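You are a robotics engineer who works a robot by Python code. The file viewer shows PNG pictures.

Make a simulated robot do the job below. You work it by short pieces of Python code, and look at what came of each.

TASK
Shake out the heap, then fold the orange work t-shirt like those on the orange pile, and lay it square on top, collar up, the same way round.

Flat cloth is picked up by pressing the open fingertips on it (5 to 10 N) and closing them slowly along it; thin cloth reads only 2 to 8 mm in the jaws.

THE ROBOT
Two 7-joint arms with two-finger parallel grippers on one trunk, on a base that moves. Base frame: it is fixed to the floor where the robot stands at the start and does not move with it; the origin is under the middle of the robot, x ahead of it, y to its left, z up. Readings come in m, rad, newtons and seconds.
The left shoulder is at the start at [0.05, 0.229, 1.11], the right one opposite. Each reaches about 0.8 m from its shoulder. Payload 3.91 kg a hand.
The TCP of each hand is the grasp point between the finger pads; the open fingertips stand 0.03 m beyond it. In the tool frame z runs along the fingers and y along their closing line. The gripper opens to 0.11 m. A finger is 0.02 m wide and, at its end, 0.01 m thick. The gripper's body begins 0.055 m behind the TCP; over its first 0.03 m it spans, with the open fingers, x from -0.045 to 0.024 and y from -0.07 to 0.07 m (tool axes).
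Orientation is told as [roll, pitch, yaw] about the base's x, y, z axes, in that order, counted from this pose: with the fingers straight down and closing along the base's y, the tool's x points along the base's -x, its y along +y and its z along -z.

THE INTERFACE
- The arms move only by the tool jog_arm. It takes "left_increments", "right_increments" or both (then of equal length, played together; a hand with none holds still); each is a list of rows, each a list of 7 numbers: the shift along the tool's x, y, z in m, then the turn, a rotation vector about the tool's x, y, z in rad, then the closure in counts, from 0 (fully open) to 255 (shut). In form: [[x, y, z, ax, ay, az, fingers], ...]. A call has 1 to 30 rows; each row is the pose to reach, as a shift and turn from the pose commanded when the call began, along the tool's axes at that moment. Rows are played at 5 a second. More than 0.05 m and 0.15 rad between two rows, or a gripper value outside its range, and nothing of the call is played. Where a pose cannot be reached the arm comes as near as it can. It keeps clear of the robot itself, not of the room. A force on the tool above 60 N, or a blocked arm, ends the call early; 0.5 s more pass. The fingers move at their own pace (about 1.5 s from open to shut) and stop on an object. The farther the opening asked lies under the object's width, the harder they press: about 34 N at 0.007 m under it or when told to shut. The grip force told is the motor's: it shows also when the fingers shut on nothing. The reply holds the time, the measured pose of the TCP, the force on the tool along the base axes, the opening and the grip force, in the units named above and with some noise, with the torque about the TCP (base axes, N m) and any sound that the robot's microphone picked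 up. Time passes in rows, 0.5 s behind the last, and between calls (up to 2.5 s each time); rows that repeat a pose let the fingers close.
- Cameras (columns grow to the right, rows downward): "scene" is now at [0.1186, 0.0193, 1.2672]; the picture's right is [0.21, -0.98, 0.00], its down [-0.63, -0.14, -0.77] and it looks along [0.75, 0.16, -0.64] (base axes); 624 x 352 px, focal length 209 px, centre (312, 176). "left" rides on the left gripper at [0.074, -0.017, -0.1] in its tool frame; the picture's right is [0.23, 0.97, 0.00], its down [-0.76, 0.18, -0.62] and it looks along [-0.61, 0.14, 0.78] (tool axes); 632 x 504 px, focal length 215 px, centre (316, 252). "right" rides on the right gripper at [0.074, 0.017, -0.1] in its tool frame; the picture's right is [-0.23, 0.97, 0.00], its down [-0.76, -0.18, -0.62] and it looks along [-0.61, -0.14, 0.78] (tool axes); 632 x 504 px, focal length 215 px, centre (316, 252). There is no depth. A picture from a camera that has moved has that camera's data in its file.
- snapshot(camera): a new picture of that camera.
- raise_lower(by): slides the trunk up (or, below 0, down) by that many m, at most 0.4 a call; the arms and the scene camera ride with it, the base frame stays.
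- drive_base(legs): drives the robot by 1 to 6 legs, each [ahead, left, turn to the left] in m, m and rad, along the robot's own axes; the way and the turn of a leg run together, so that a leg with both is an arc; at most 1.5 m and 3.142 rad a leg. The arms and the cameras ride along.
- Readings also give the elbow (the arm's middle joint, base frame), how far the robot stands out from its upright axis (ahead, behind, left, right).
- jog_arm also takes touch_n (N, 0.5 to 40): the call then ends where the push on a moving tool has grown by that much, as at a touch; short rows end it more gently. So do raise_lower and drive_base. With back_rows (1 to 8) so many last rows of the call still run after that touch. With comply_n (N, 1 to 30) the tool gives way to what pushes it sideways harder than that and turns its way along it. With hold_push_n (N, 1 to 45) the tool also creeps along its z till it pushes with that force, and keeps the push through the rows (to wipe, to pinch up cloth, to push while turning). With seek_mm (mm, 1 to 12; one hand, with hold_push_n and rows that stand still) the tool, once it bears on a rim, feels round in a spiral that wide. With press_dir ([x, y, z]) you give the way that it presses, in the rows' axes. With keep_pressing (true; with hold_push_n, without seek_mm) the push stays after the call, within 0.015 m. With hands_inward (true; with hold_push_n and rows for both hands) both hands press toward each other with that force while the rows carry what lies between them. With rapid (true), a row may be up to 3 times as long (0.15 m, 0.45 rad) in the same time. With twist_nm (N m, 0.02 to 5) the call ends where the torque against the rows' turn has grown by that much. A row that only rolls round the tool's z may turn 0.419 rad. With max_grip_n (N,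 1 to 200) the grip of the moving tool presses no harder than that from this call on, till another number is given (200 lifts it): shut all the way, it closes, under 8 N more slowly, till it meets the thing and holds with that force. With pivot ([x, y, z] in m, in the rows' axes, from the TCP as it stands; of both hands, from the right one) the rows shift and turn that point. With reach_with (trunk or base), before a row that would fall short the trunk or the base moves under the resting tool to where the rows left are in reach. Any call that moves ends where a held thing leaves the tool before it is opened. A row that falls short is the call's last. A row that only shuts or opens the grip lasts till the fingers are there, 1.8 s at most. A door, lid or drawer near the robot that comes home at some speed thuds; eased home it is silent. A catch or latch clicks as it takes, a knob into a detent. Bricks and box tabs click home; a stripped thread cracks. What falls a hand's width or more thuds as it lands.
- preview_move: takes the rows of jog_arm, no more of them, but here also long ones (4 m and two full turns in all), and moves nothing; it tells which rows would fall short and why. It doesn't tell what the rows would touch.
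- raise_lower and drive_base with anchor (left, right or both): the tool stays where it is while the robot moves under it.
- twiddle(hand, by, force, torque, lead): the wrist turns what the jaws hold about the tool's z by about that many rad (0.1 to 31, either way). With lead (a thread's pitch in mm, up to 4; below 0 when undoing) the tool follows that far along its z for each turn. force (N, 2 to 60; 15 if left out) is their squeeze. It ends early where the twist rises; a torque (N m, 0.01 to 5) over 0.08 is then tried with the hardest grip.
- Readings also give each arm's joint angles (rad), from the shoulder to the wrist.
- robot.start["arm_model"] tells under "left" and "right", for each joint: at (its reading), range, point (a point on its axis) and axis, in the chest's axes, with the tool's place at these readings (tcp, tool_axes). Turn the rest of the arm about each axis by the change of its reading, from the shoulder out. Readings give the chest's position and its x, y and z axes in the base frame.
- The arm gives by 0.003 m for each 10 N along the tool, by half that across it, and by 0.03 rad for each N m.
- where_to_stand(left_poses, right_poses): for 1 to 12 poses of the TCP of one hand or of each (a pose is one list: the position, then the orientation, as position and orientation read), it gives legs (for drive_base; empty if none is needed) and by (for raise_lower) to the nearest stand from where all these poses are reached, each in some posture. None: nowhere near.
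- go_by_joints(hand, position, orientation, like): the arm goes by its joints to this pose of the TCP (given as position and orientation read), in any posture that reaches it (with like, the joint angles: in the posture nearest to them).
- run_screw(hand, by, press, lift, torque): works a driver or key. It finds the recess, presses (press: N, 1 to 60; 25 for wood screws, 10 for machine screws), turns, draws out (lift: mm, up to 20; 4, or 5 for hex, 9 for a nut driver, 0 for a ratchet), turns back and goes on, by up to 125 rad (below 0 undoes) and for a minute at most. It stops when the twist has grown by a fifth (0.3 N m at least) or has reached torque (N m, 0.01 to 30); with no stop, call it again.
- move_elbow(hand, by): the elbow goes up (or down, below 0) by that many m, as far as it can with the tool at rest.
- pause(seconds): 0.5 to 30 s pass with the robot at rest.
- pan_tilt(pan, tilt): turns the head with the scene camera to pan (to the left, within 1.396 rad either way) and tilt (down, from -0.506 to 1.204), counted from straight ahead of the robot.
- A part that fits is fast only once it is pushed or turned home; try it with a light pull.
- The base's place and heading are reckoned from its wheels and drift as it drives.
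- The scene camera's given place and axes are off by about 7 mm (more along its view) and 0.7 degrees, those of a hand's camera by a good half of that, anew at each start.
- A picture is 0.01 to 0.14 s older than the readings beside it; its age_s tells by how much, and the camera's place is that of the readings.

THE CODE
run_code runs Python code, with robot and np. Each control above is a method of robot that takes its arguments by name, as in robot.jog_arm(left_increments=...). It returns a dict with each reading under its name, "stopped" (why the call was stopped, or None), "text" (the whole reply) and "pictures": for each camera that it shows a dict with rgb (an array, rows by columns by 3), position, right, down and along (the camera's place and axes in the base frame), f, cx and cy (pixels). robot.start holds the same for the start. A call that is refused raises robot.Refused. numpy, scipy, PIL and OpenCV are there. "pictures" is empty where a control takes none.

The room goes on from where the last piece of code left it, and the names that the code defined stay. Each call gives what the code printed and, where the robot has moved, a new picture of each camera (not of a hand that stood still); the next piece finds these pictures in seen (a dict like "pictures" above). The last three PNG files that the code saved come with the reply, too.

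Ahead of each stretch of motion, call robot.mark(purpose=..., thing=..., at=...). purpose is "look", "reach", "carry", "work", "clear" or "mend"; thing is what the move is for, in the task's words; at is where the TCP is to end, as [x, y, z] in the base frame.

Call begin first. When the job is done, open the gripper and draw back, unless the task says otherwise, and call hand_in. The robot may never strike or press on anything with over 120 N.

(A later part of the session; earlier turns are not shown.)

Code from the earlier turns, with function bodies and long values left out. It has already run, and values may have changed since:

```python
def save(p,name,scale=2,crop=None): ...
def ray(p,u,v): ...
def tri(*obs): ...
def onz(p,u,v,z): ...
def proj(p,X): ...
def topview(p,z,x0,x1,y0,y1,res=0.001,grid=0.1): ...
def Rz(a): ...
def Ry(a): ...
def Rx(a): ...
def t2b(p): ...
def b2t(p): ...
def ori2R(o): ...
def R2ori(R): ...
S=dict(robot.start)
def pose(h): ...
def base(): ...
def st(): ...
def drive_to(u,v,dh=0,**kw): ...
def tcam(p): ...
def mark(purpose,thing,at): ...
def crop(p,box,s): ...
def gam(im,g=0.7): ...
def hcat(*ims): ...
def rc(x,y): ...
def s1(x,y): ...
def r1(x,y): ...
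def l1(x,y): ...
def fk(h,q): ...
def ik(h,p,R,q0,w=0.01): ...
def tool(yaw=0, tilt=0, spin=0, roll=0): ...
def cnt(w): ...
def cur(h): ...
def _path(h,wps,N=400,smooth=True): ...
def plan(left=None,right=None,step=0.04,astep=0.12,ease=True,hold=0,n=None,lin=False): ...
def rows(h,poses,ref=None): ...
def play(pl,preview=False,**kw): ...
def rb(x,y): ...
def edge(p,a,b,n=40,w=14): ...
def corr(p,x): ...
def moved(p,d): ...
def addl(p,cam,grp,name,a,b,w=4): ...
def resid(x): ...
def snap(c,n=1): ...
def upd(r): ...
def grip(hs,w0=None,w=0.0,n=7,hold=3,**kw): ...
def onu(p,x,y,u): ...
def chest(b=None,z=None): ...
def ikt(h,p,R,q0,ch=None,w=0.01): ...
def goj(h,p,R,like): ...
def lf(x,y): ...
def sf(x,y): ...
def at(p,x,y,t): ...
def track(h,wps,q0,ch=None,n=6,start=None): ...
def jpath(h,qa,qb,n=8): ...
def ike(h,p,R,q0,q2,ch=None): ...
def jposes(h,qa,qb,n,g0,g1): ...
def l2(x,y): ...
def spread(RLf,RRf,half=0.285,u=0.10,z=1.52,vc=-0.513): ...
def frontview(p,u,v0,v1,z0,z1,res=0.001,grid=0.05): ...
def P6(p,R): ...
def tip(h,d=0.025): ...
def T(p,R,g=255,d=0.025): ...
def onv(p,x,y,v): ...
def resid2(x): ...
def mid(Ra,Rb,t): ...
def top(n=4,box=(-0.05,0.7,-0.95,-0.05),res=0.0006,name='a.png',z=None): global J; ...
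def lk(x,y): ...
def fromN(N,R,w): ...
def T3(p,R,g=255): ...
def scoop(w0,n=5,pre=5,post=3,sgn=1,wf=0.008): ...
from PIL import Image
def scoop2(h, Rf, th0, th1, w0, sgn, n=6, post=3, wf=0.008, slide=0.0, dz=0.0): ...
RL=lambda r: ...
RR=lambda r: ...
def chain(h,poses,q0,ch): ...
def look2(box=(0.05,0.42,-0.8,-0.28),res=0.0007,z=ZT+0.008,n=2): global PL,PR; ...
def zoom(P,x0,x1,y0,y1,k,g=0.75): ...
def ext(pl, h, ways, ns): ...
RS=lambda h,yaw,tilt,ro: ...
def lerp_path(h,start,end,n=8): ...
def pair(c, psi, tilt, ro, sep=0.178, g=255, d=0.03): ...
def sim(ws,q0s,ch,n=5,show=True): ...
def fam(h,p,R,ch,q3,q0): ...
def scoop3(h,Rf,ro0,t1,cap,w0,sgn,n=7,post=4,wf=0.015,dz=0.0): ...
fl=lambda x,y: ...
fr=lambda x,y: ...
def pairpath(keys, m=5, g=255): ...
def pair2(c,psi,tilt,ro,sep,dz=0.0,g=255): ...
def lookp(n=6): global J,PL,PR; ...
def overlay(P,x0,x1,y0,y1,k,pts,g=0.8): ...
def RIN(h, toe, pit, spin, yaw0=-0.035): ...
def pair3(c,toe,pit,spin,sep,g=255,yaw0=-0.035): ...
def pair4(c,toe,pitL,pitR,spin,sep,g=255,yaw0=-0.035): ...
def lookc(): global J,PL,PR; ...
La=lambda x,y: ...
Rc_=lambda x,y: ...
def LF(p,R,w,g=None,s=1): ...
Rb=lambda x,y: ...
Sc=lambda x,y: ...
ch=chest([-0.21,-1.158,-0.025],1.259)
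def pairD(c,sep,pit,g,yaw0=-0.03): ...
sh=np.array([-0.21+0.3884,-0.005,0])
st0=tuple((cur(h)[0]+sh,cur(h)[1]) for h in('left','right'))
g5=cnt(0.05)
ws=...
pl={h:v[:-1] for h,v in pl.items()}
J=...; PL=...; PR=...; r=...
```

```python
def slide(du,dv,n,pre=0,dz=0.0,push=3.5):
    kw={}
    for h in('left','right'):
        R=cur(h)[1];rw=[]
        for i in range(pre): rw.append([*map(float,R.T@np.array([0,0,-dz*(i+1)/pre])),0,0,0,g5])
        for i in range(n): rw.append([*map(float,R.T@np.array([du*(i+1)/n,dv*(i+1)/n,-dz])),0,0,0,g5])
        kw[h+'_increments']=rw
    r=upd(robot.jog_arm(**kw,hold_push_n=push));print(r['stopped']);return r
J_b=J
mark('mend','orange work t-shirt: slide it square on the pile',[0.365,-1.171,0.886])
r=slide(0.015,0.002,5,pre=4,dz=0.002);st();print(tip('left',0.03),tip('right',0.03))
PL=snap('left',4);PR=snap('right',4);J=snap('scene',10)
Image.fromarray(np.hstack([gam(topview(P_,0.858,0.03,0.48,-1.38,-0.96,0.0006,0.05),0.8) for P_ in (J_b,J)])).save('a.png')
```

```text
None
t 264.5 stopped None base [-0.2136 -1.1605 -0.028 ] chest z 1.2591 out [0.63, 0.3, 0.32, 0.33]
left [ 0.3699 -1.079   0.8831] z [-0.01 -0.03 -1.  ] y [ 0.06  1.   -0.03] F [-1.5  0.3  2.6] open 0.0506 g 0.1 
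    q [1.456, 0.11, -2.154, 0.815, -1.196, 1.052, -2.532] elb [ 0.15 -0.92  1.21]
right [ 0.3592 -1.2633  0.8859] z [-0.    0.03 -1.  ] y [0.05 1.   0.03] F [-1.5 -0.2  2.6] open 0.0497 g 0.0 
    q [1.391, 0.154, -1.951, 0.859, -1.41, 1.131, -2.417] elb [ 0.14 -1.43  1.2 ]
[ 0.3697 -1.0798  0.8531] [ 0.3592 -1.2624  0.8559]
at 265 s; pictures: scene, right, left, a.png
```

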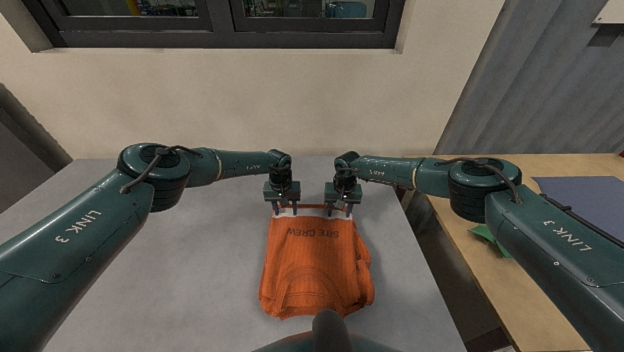

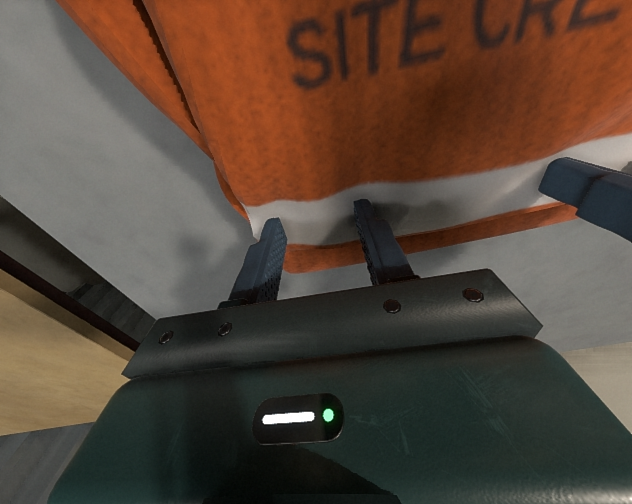

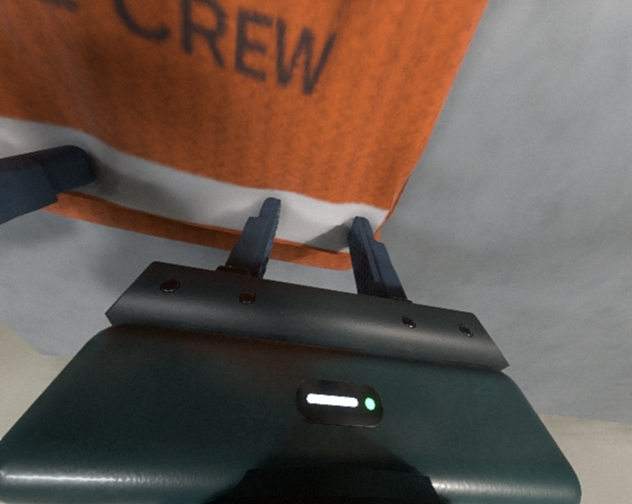

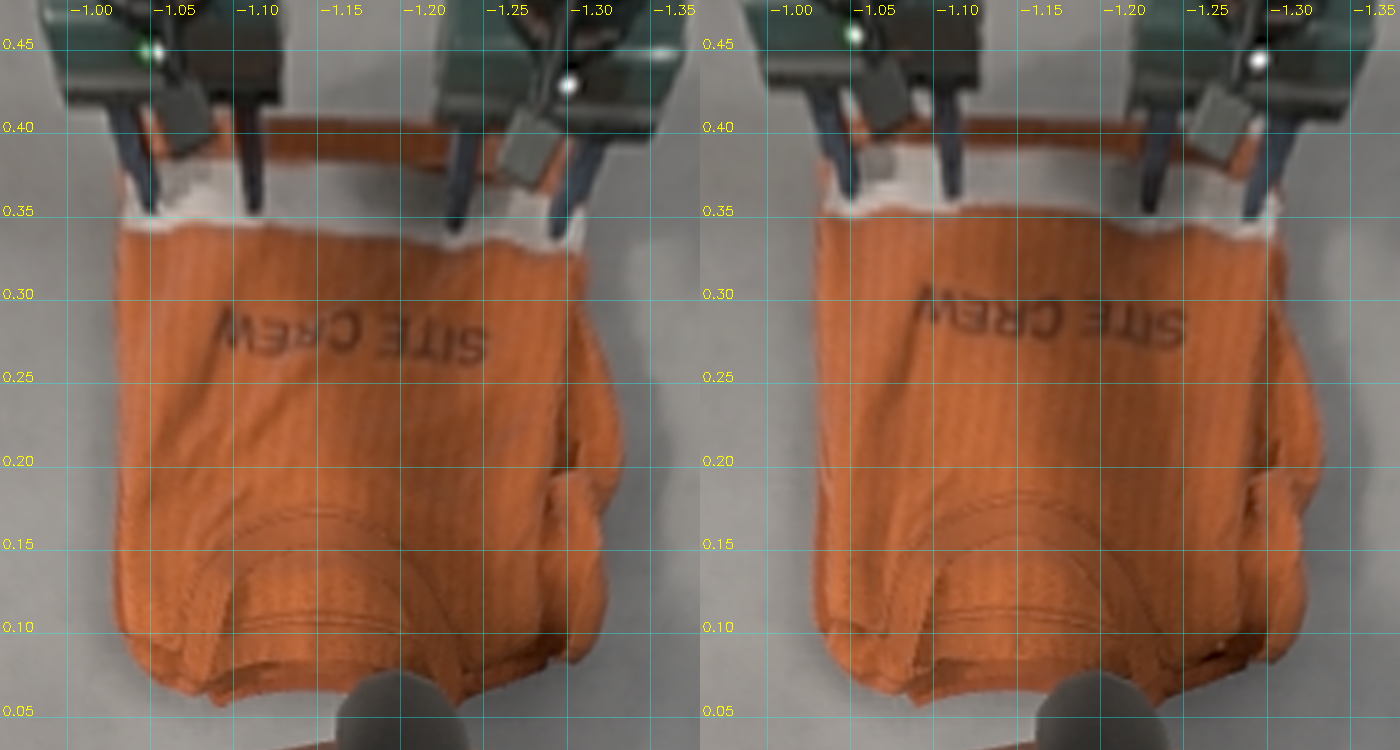

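```python
Y0=-0.055
RF=lambda h,ro,tl=-0.12: tool((np.pi/2 if h=='left' else -np.pi/2)+Y0,tl,0,ro if h=='left' else -ro)
g46=cnt(0.048)
tgt={'left':np.array([0.381,-1.067,0.0]),'right':np.array([0.369,-1.275,0.0])}
way={h:[(cur(h)[0]+[-0.003,0,0.035],cur(h)[1],g5),T(tgt[h]+[-0.038,0,0.95],RF(h,0.15),g46,0.03)] for h in tgt}
pl=plan(left=way['left'],right=way['right'],step=0.02,astep=0.135)
r=play(pl,preview=True)
if 'every row' in r['text']:
    mark('mend','folded end of the orange work t-shirt',[0.379,-1.171,0.92])
    r=play(pl)
    r=drive_to(-0.176,-1.1605,-0.028);print(r['stopped'])
    r=upd(robot.raise_lower(by=-0.06));print(r['stopped']);st()
    print(tip('left',0.03),tip('right',0.03))
    PL=snap('left',4);PR=snap('right',4);J=snap('scene',8)
    Image.fromarray(np.hstack([gam(topview(P_,0.858,0.05,0.48,-1.38,-0.96,0.0008,0.05),0.8) for P_ in (PL,J,PR)])).save('a.png')
```

```text
15 rows: every row is in reach
["left joints allow a turn about the tool's z of: [1.92, -4.189]", "right joints allow a turn about the tool's z of: [4.014, -2.094]"]
None
None
t 270.8 stopped None base [-0.1729 -1.158  -0.024 ] chest z 1.1998 out [0.64, 0.3, 0.37, 0.38]
left [ 0.3848 -1.0626  0.9193] z [-0.15 -0.12 -0.98] y [-0.99  0.07  0.14] F [-0.3  0.4 -0.1] open 0.0475 g 0.1 
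    q [1.676, 0.253, -2.162, 1.033, -0.963, 1.203, -1.023] elb [ 0.19 -0.88  1.22]
right [ 0.3732 -1.2798  0.919 ] z [-0.14  0.13 -0.98] y [ 0.99 -0.04 -0.15] F [-0.5 -0.3 -0.6] open 0.0497 g 0.1 
    q [1.587, 0.307, -1.953, 1.073, -1.173, 1.276, -0.883] elb [ 0.17 -1.47  1.2 ]
[ 0.3803 -1.0662  0.8899] [ 0.369  -1.2759  0.8896]
at 271 s; pictures: scene, right, left, a.png
```

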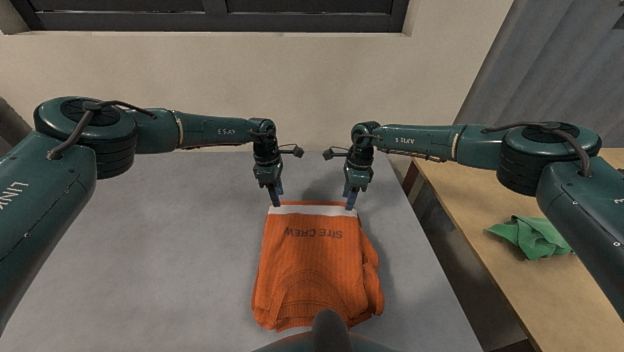

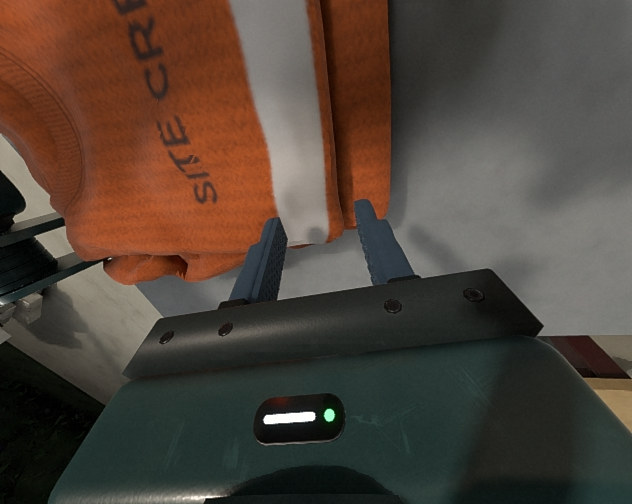

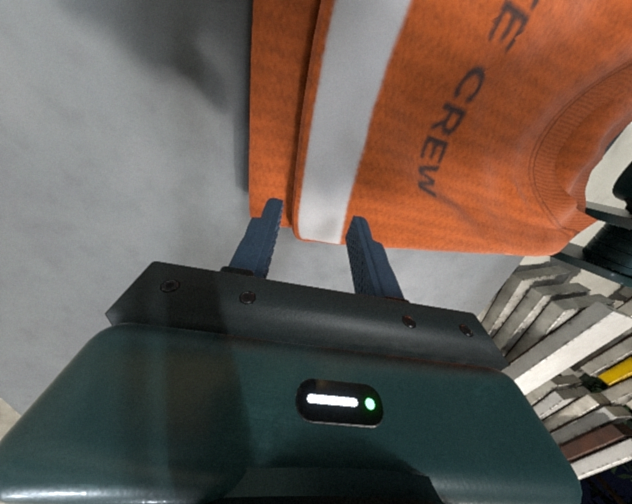

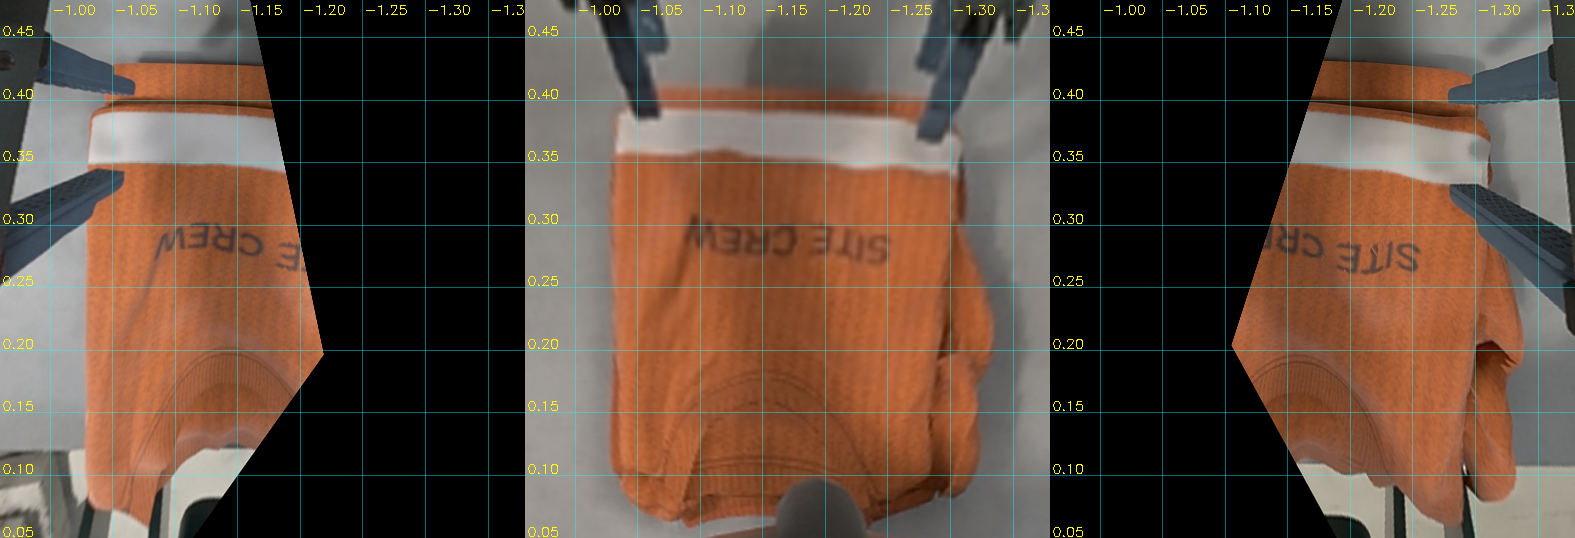

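```python
tg={'left':np.array([0.3825,-1.068,0.8518]),'right':np.array([0.3715,-1.274,0.8542])}
pl=plan(left=[T(tg['left'],RF('left',0.15),g46,0.03)],right=[T(tg['right'],RF('right',0.15),g46,0.03)],step=0.009)
for h,sg in(('left',1),('right',-1)):
    p0,R0_,_=pl[h][-1];pin=p0+R0_@np.array([0,sg*0.024,0.03])
    pl[h].append(pl[h][-1])
    for i in range(6):
        s=(i+1)/6;w=0.048+(0.011-0.048)*s;R=RF(h,0.15+0.15*s**1.5)
        pl[h].append((pin+[0,0,0.001*s]-R@np.array([0,sg*w/2,0.03]),R,cnt(w) if i<5 else 255.))
    pl[h]+=[pl[h][-1]]*3
r=play(pl,preview=True)
if 'every row' in r['text']:
    mark('mend','folded end of the orange work t-shirt',[0.368,-1.171,0.883])
    r=play(pl);st();print(tip('left',0.03),tip('right',0.03))
    PL=snap('left',4);PR=snap('right',4);J=snap('scene',8)
    Image.fromarray(np.hstack([zoom(PL,200,440,60,300,3,0.7),zoom(PR,190,430,60,300,3,0.7)])).save('a.png')
```

```text
16 rows: every row is in reach
["left joints allow a turn about the tool's z of: [1.92, -4.189]", "right joints allow a turn about the tool's z of: [4.189, -1.92]"]
t 274.1 stopped None base [-0.1728 -1.158  -0.024 ] chest z 1.1998 out [0.65, 0.3, 0.34, 0.35]
left [ 0.3733 -1.0643  0.8825] z [-0.3  -0.1  -0.95] y [-0.95  0.09  0.29] F [1.1 0.1 1.1] open 0.0067 g 4.2 
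    q [1.541, 0.168, -2.138, 0.815, -0.916, 1.353, -1.131] elb [ 0.19 -0.9   1.18]
right [ 0.362  -1.2769  0.8857] z [-0.29  0.13 -0.95] y [ 0.96 -0.02 -0.29] F [ 1.  -0.5  2.2] open 0.0076 g 6.4 
    q [1.48, 0.222, -1.932, 0.874, -1.108, 1.398, -1.0] elb [ 0.17 -1.45  1.16]
[ 0.3643 -1.0673  0.854 ] [ 0.3534 -1.2729  0.8573]
at 274 s; pictures: scene, right, left, a.png
```

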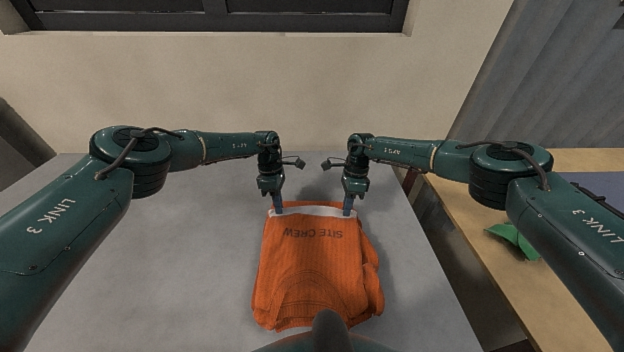

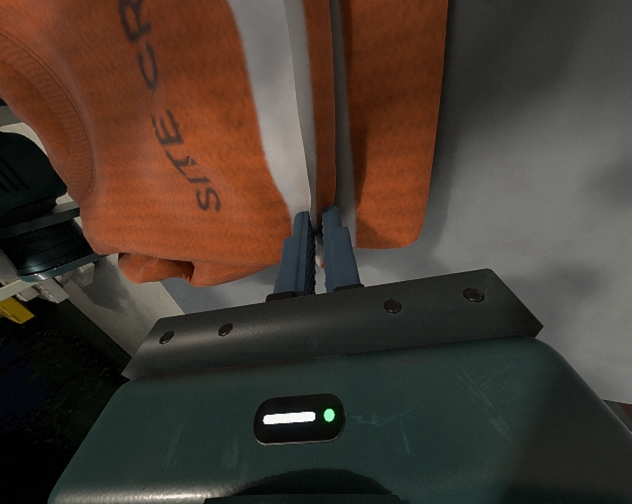

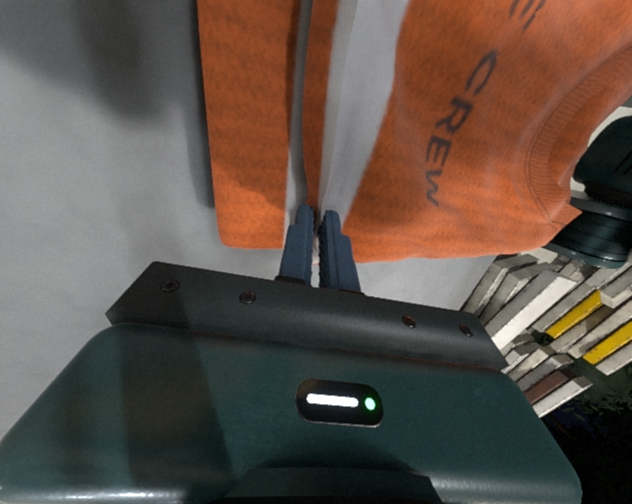

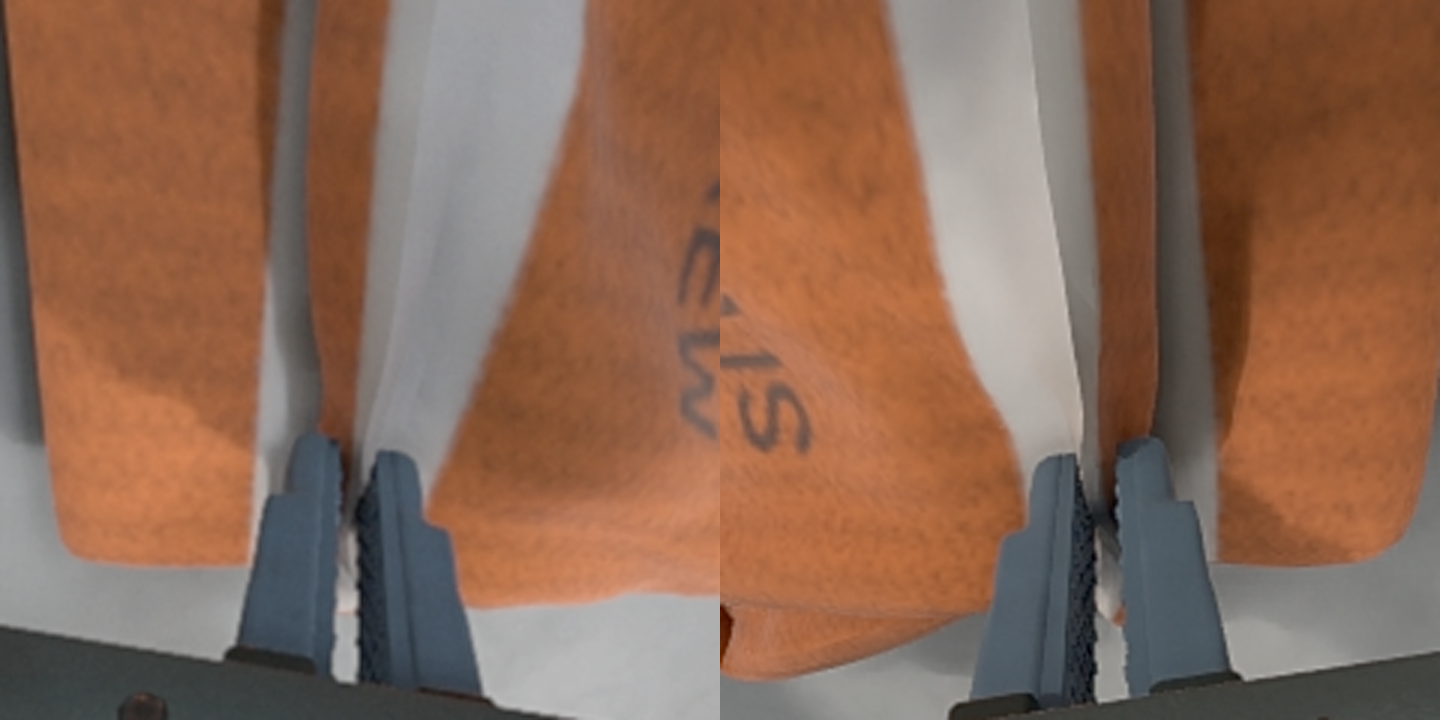

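```python
way={'left':[T([0.378,-1.0665,0.861],RF('left',0.22),255,0.03),T([0.436,-1.066,0.861],RF('left',-0.05),255,0.03)],
     'right':[T([0.368,-1.273,0.863],RF('right',0.22),255,0.03),T([0.433,-1.275,0.862],RF('right',-0.05),255,0.03)]}
pl=plan(left=way['left'],right=way['right'],step=0.008,astep=0.06)
r=play(pl,preview=True)
if 'every row' in r['text']:
    J_b=J
    mark('mend','orange work t-shirt: draw the fold to the end of the pile',[0.433,-1.171,0.891])
    r=play(pl);st();print(tip('left',0.03),tip('right',0.03))
    PL=snap('left',4);PR=snap('right',4);J=snap('scene',10)
    Image.fromarray(np.hstack([gam(topview(P_,0.858,0.03,0.50,-1.38,-0.96,0.0006,0.05),0.8) for P_ in (J_b,J)])).save('a.png')
```

```text
11 rows: every row is in reach
["left joints allow a turn about the tool's z of: [1.92, -4.189]", "right joints allow a turn about the tool's z of: [4.014, -2.094]"]
t 277.1 stopped None base [-0.1728 -1.158  -0.024 ] chest z 1.1998 out [0.66, 0.3, 0.35, 0.35]
left [ 0.4351 -1.0619  0.8911] z [ 0.04 -0.12 -0.99] y [-1.    0.05 -0.04] F [-0.4 -0.   0.1] open 0.0031 g 33.3 
    q [1.593, 0.199, -2.157, 0.883, -1.068, 1.051, -1.052] elb [ 0.19 -0.89  1.2 ]
right [ 0.4312 -1.2783  0.8909] z [ 0.06  0.11 -0.99] y [ 1.   -0.06  0.05] F [-0.8  0.4 -0.1] open 0.0074 g 5.0 
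    q [1.513, 0.211, -1.955, 0.867, -1.283, 1.122, -0.939] elb [ 0.17 -1.45  1.17]
[ 0.4362 -1.0655  0.8613] [ 0.433  -1.2749  0.8611]
at 277 s; pictures: scene, right, left, a.png
```

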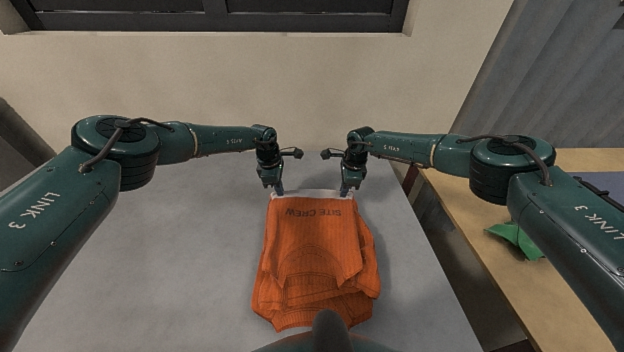

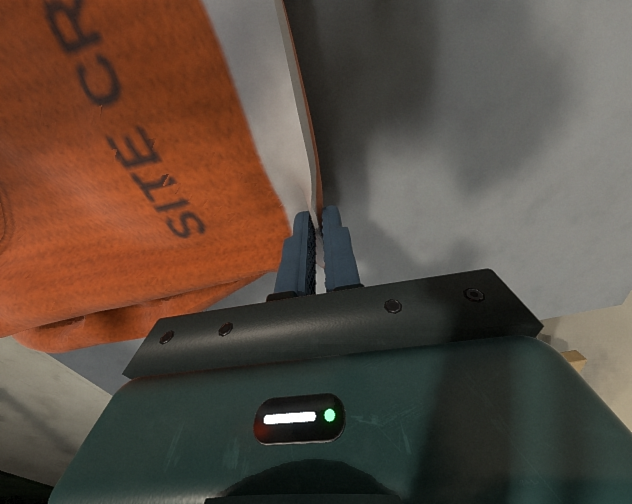

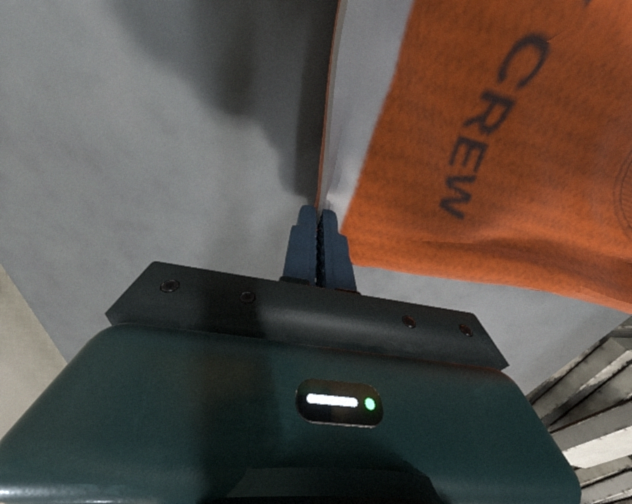

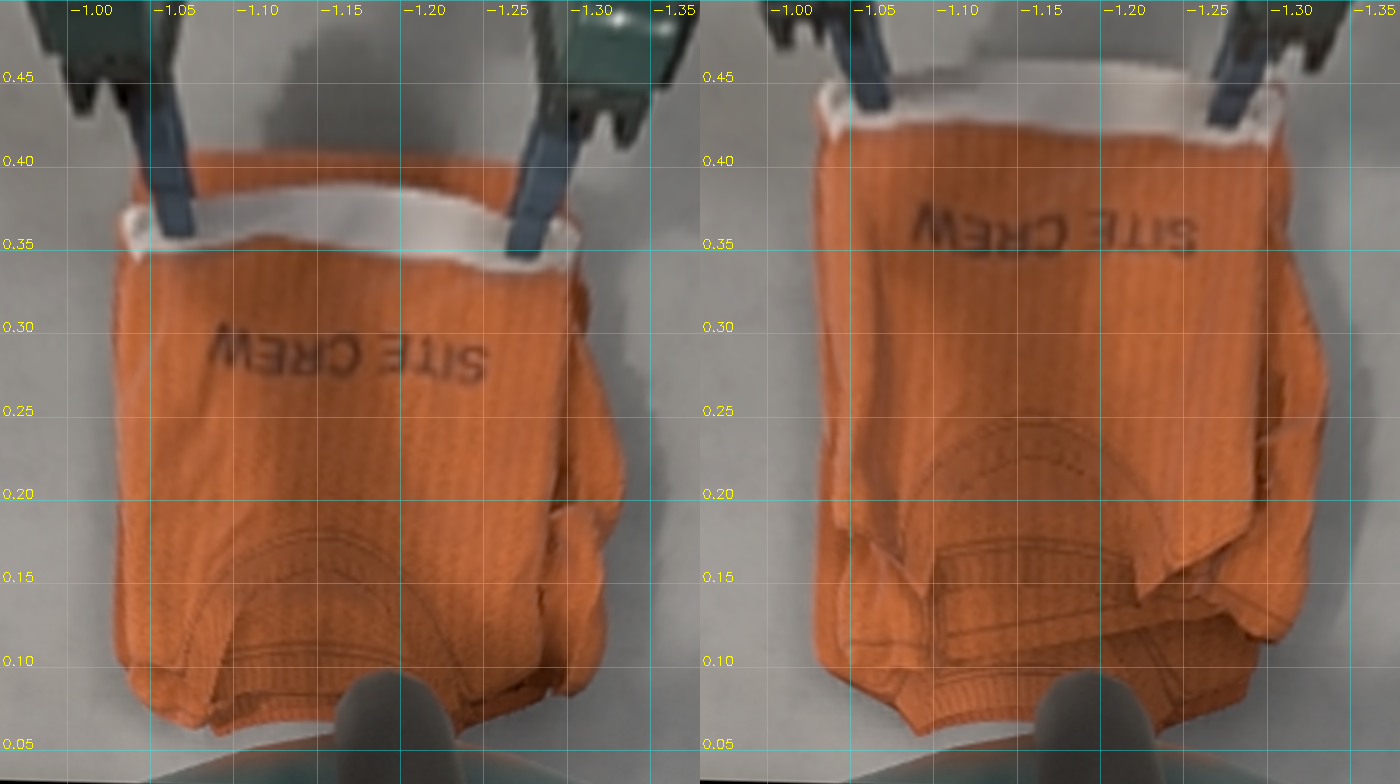

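```python
gC=cnt(0.012)
pl={}
for h,sg in(('left',1),('right',-1)):
    p0,R0_=cur(h);pin=p0+R0_@np.array([0,sg*0.003,0.03])
    pl[h]=[(pin-R0_@np.array([0,sg*w/2,0.03])+[0,0,dz],R0_,cnt(w)) for w,dz in((0.016,0),(0.026,0.001),(0.032,0.004),(0.034,0.014),(0.034,0.03))]
end={'left':[0.165,-1.06,0.925],'right':[0.165,-1.262,0.925]}
for h in pl:
    p0=pl[h][-1][0];pe=T(end[h],RF(h,0.0),gC,0.03)
    ext(pl,h,[(p0+[-0.015,0,0.02],RF(h,-0.04),cnt(0.034)),(p0+[-0.045,0,0.033],RF(h,-0.03),cnt(0.03)),(pe[0]+[0.022,0,0.002],pe[1],gC),(pe[0]+[0.007,0,0.001],pe[1],gC),pe],[1,1,6,1,1])
r=play(pl,preview=True)
if 'every row' in r['text']:
    mark('mend','shoulders of the orange work t-shirt',[0.165,-1.161,0.955])
    r=play(pl);st()
    PL=snap('left',4);PR=snap('right',4);J=snap('scene',10)
    Image.fromarray(np.hstack([gam(topview(P_,0.862,0.03,0.50,-1.38,-0.96,0.0008,0.05),0.8) for P_ in (PL,J,PR)])).save('a.png')
    Image.fromarray(np.hstack([np.rot90(zoom(PL,100,560,0,300,2,0.7),-1),np.rot90(zoom(PR,70,530,0,300,2,0.7),1)])[:,:].copy()).save('b.png')
```

```text
15 rows: every row is in reach
["left joints allow a turn about the tool's z of: [2.793, -3.142]", "right joints allow a turn about the tool's z of: [2.967, -2.967]"]
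t 280.9 stopped None base [-0.1728 -1.158  -0.024 ] chest z 1.1986 out [0.39, 0.3, 0.46, 0.46]
left [ 0.1644 -1.0573  0.9531] z [-0.   -0.12 -0.99] y [-1.    0.05 -0.  ] F [0.  0.3 0.1] open 0.0115 g 0.1 
    q [1.974, 0.606, -2.225, 2.225, -1.534, 0.923, -0.094] elb [ 0.13 -0.77  1.29]
right [ 0.165  -1.2647  0.9549] z [ 0.01  0.12 -0.99] y [ 1.   -0.06  0.  ] F [ 0.3 -0.2 -0.1] open 0.0115 g 0.0 
    q [1.876, 0.604, -2.101, 2.19, -1.564, 1.019, -0.021] elb [ 0.12 -1.56  1.27]
at 281 s; pictures: scene, right, left, a.png, b.png
```

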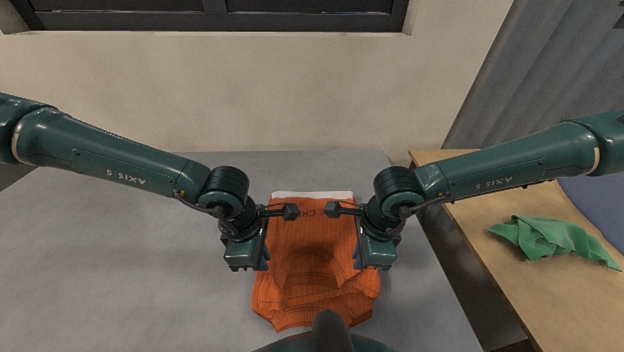

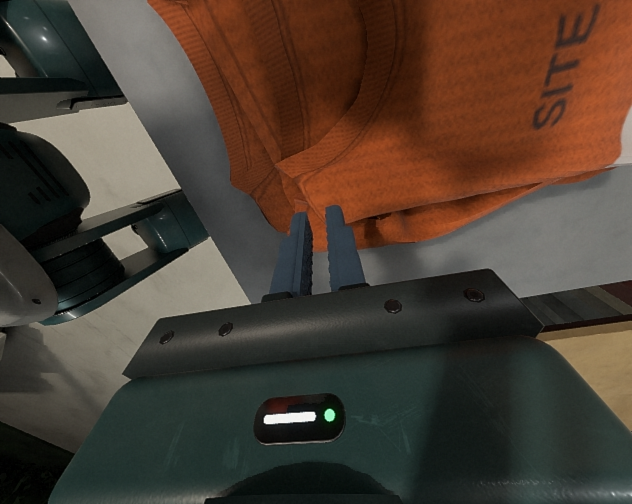

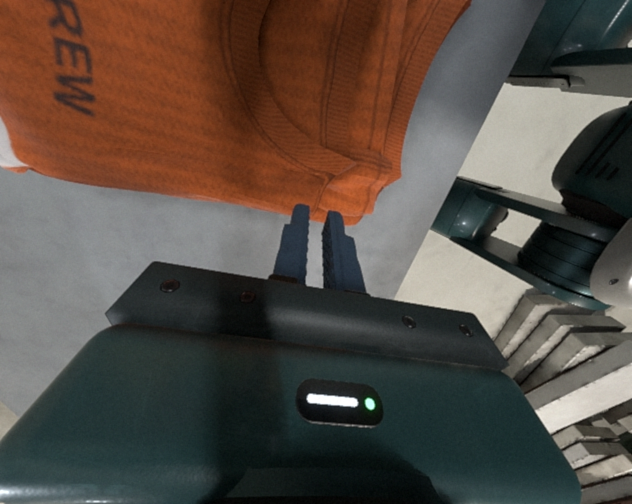

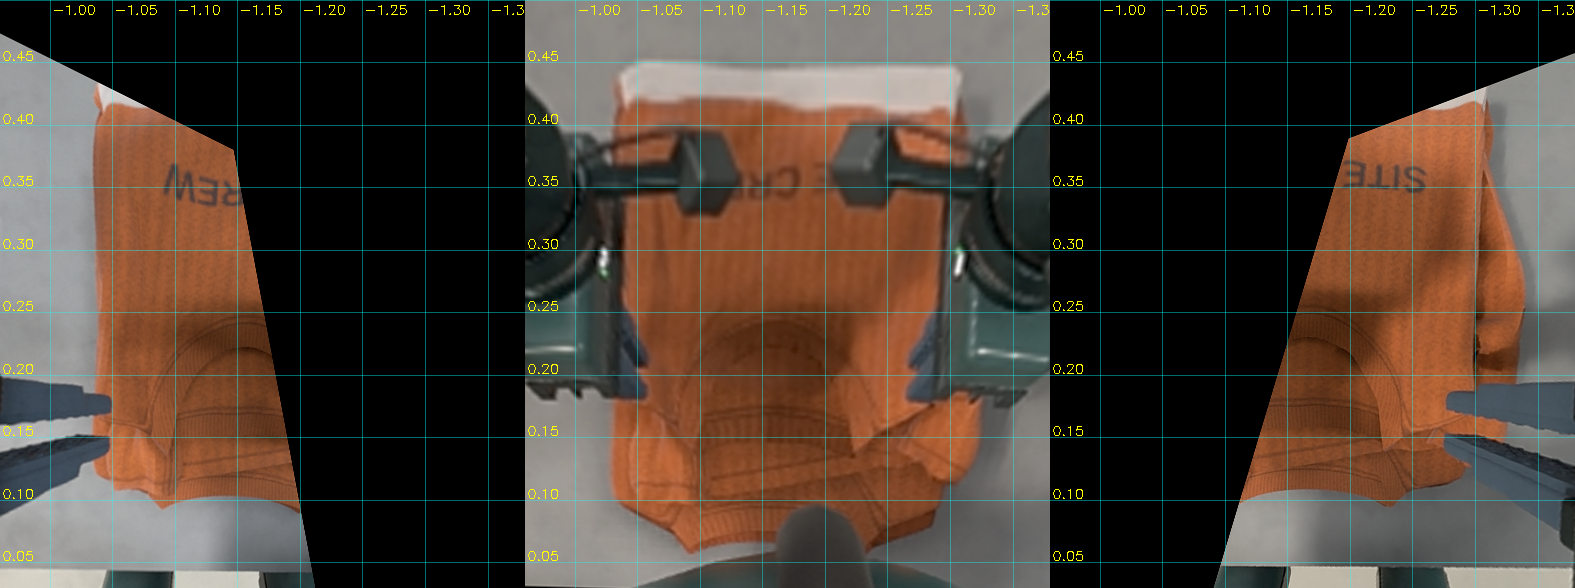

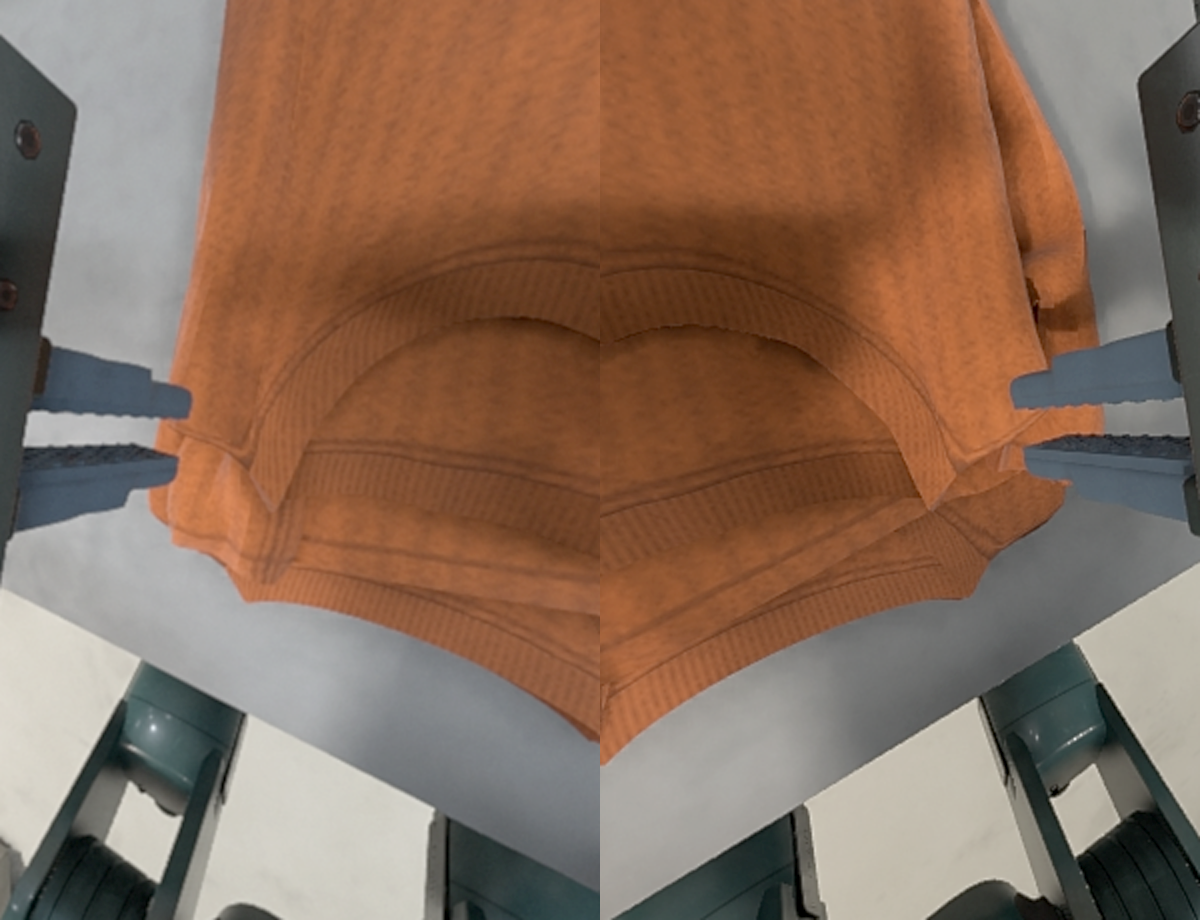

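```python
pl=plan(left=[T([0.186,-1.063,0.875],RF('left',0.0,-0.06),gC,0.03),T([0.186,-1.063,0.852],RF('left',0.0,-0.04),gC,0.03)],
        right=[T([0.189,-1.266,0.878],RF('right',0.0,-0.06),gC,0.03),T([0.189,-1.266,0.855],RF('right',0.0,-0.04),gC,0.03)],step=0.012)
r=play(pl,preview=True)
g5=gC
if 'every row' in r['text']:
    mark('mend','shoulders of the orange work t-shirt',[0.187,-1.164,0.882])
    r=play(pl);st();J_b=J
    mark('mend','orange work t-shirt: smooth the chest to the collar of the pile',[0.157,-1.163,0.877])
    r=slide(-0.028,0.001,7,pre=4,dz=0.0015,push=2.8);st();print(tip('left',0.03),tip('right',0.03))
    PL=snap('left',4);PR=snap('right',4);J=snap('scene',10)
    Image.fromarray(np.hstack([gam(topview(P_,0.862,0.03,0.50,-1.38,-0.96,0.0006,0.05),0.8) for P_ in (J_b,J)])).save('a.png')
```

```text
8 rows: every row is in reach
["left joints allow a turn about the tool's z of: [2.793, -3.142]", "right joints allow a turn about the tool's z of: [2.967, -2.967]"]
t 283.1 stopped None base [-0.1728 -1.158  -0.024 ] chest z 1.1982 out [0.42, 0.3, 0.43, 0.43]
left [ 0.1867 -1.0619  0.8821] z [-0.   -0.03 -1.  ] y [-1.    0.06  0.  ] F [0.2 0.1 0.8] open 0.0115 g 0.5 
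    q [1.765, 0.489, -2.238, 2.044, -1.679, 0.949, -0.072] elb [ 0.17 -0.81  1.24]
right [ 0.1887 -1.2674  0.886 ] z [-0.    0.04 -1.  ] y [ 1.   -0.05 -0.  ] F [-0.3  0.   1.9] open 0.0115 g 0.1 
    q [1.742, 0.48, -2.19, 2.011, -1.658, 0.984, -0.04] elb [ 0.15 -1.53  1.24]
None
t 285.6 stopped None base [-0.1729 -1.158  -0.024 ] chest z 1.1982 out [0.39, 0.3, 0.43, 0.43]
left [ 0.1589 -1.0609  0.878 ] z [-0.   -0.03 -1.  ] y [-1.    0.06  0.  ] F [0.9 0.1 1.2] open 0.0117 g 0.3 
    q [1.754, 0.496, -2.251, 2.135, -1.765, 0.951, 0.042] elb [ 0.16 -0.81  1.24]
right [ 0.1612 -1.266   0.8836] z [ 0.    0.04 -1.  ] y [ 1.   -0.05 -0.  ] F [1.8 0.3 1.6] open 0.0117 g 0.2 
    q [1.737, 0.487, -2.203, 2.105, -1.735, 0.984, 0.072] elb [ 0.15 -1.53  1.23]
[ 0.1588 -1.0619  0.848 ] [ 0.1612 -1.2649  0.8536]
at 286 s; pictures: scene, right, left, a.png
```

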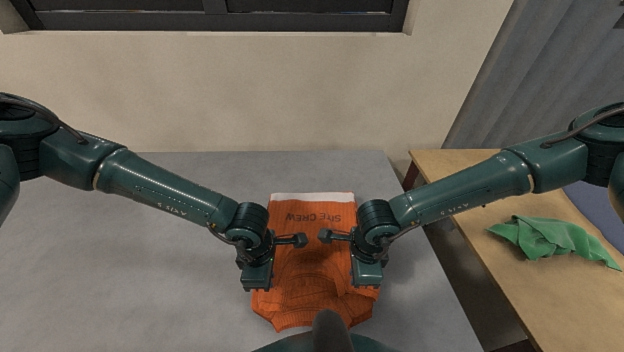

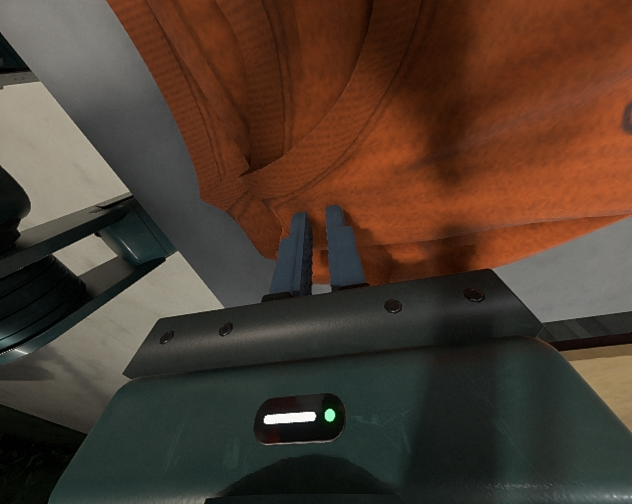

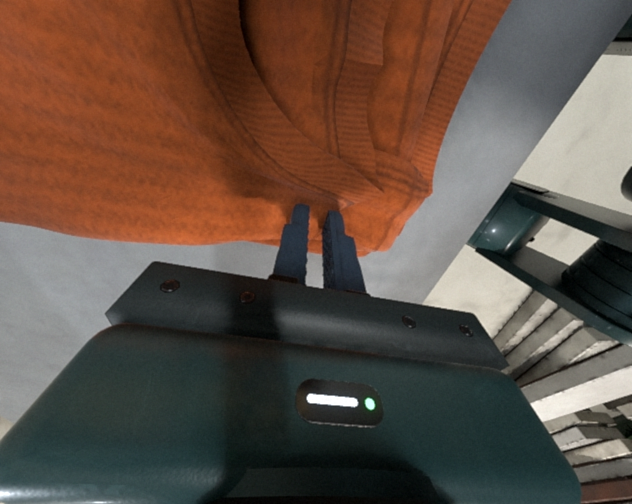

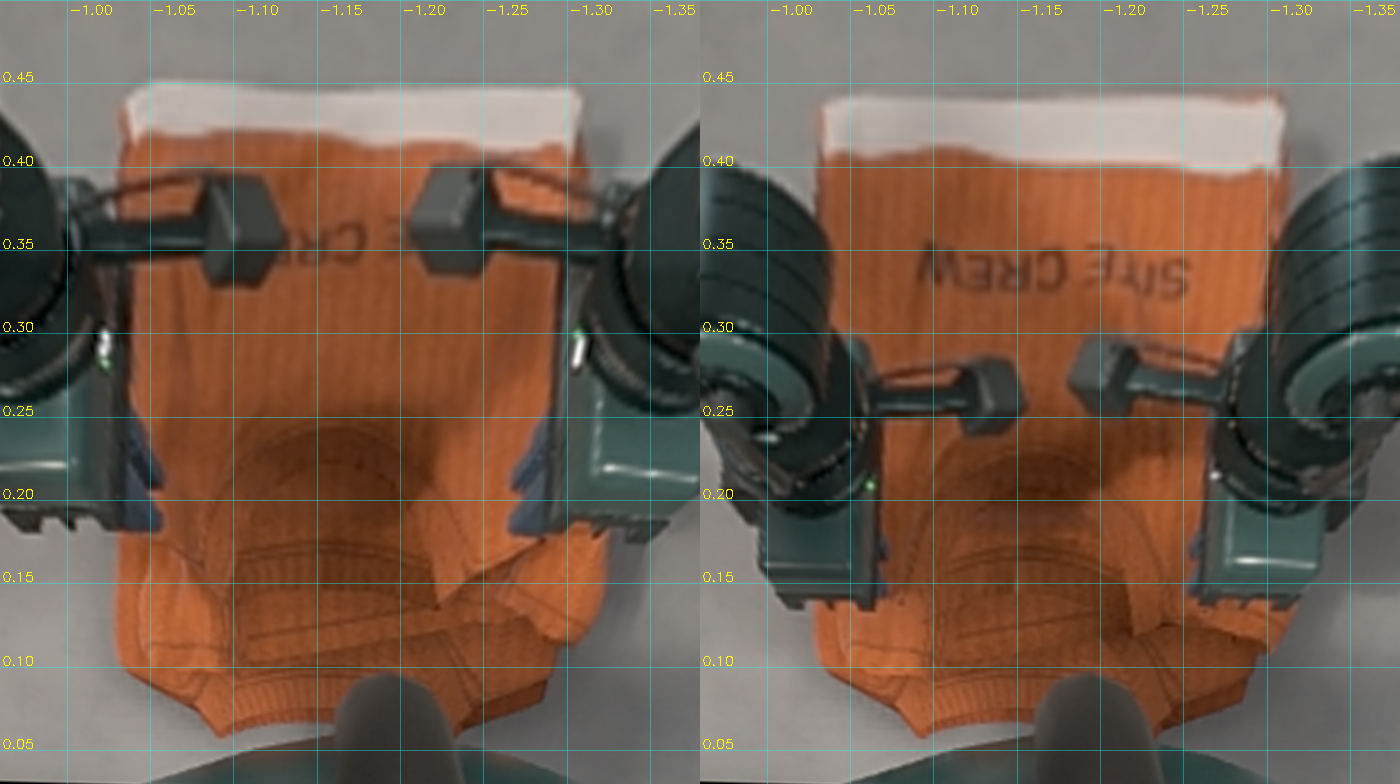

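```python
PL=snap('left',8);PR=snap('right',8)
Image.fromarray(np.hstack([np.rot90(zoom(PL,170,500,0,290,3,0.6),-1),np.rot90(zoom(PR,130,460,0,290,3,0.6),1)]).copy()).save('b.png')
Image.fromarray(np.hstack([gam(topview(P_,0.852,0.04,0.28,-1.35,-1.0,0.0005,0.025),0.65) for P_ in (PL,PR)])).save('a.png')
print(PL['position'],PR['position'])
```

```text
[ 0.1735 -1.1306  0.9804] [ 0.1861 -1.1969  0.9857]
at 286 s; pictures: b.png, a.png
```

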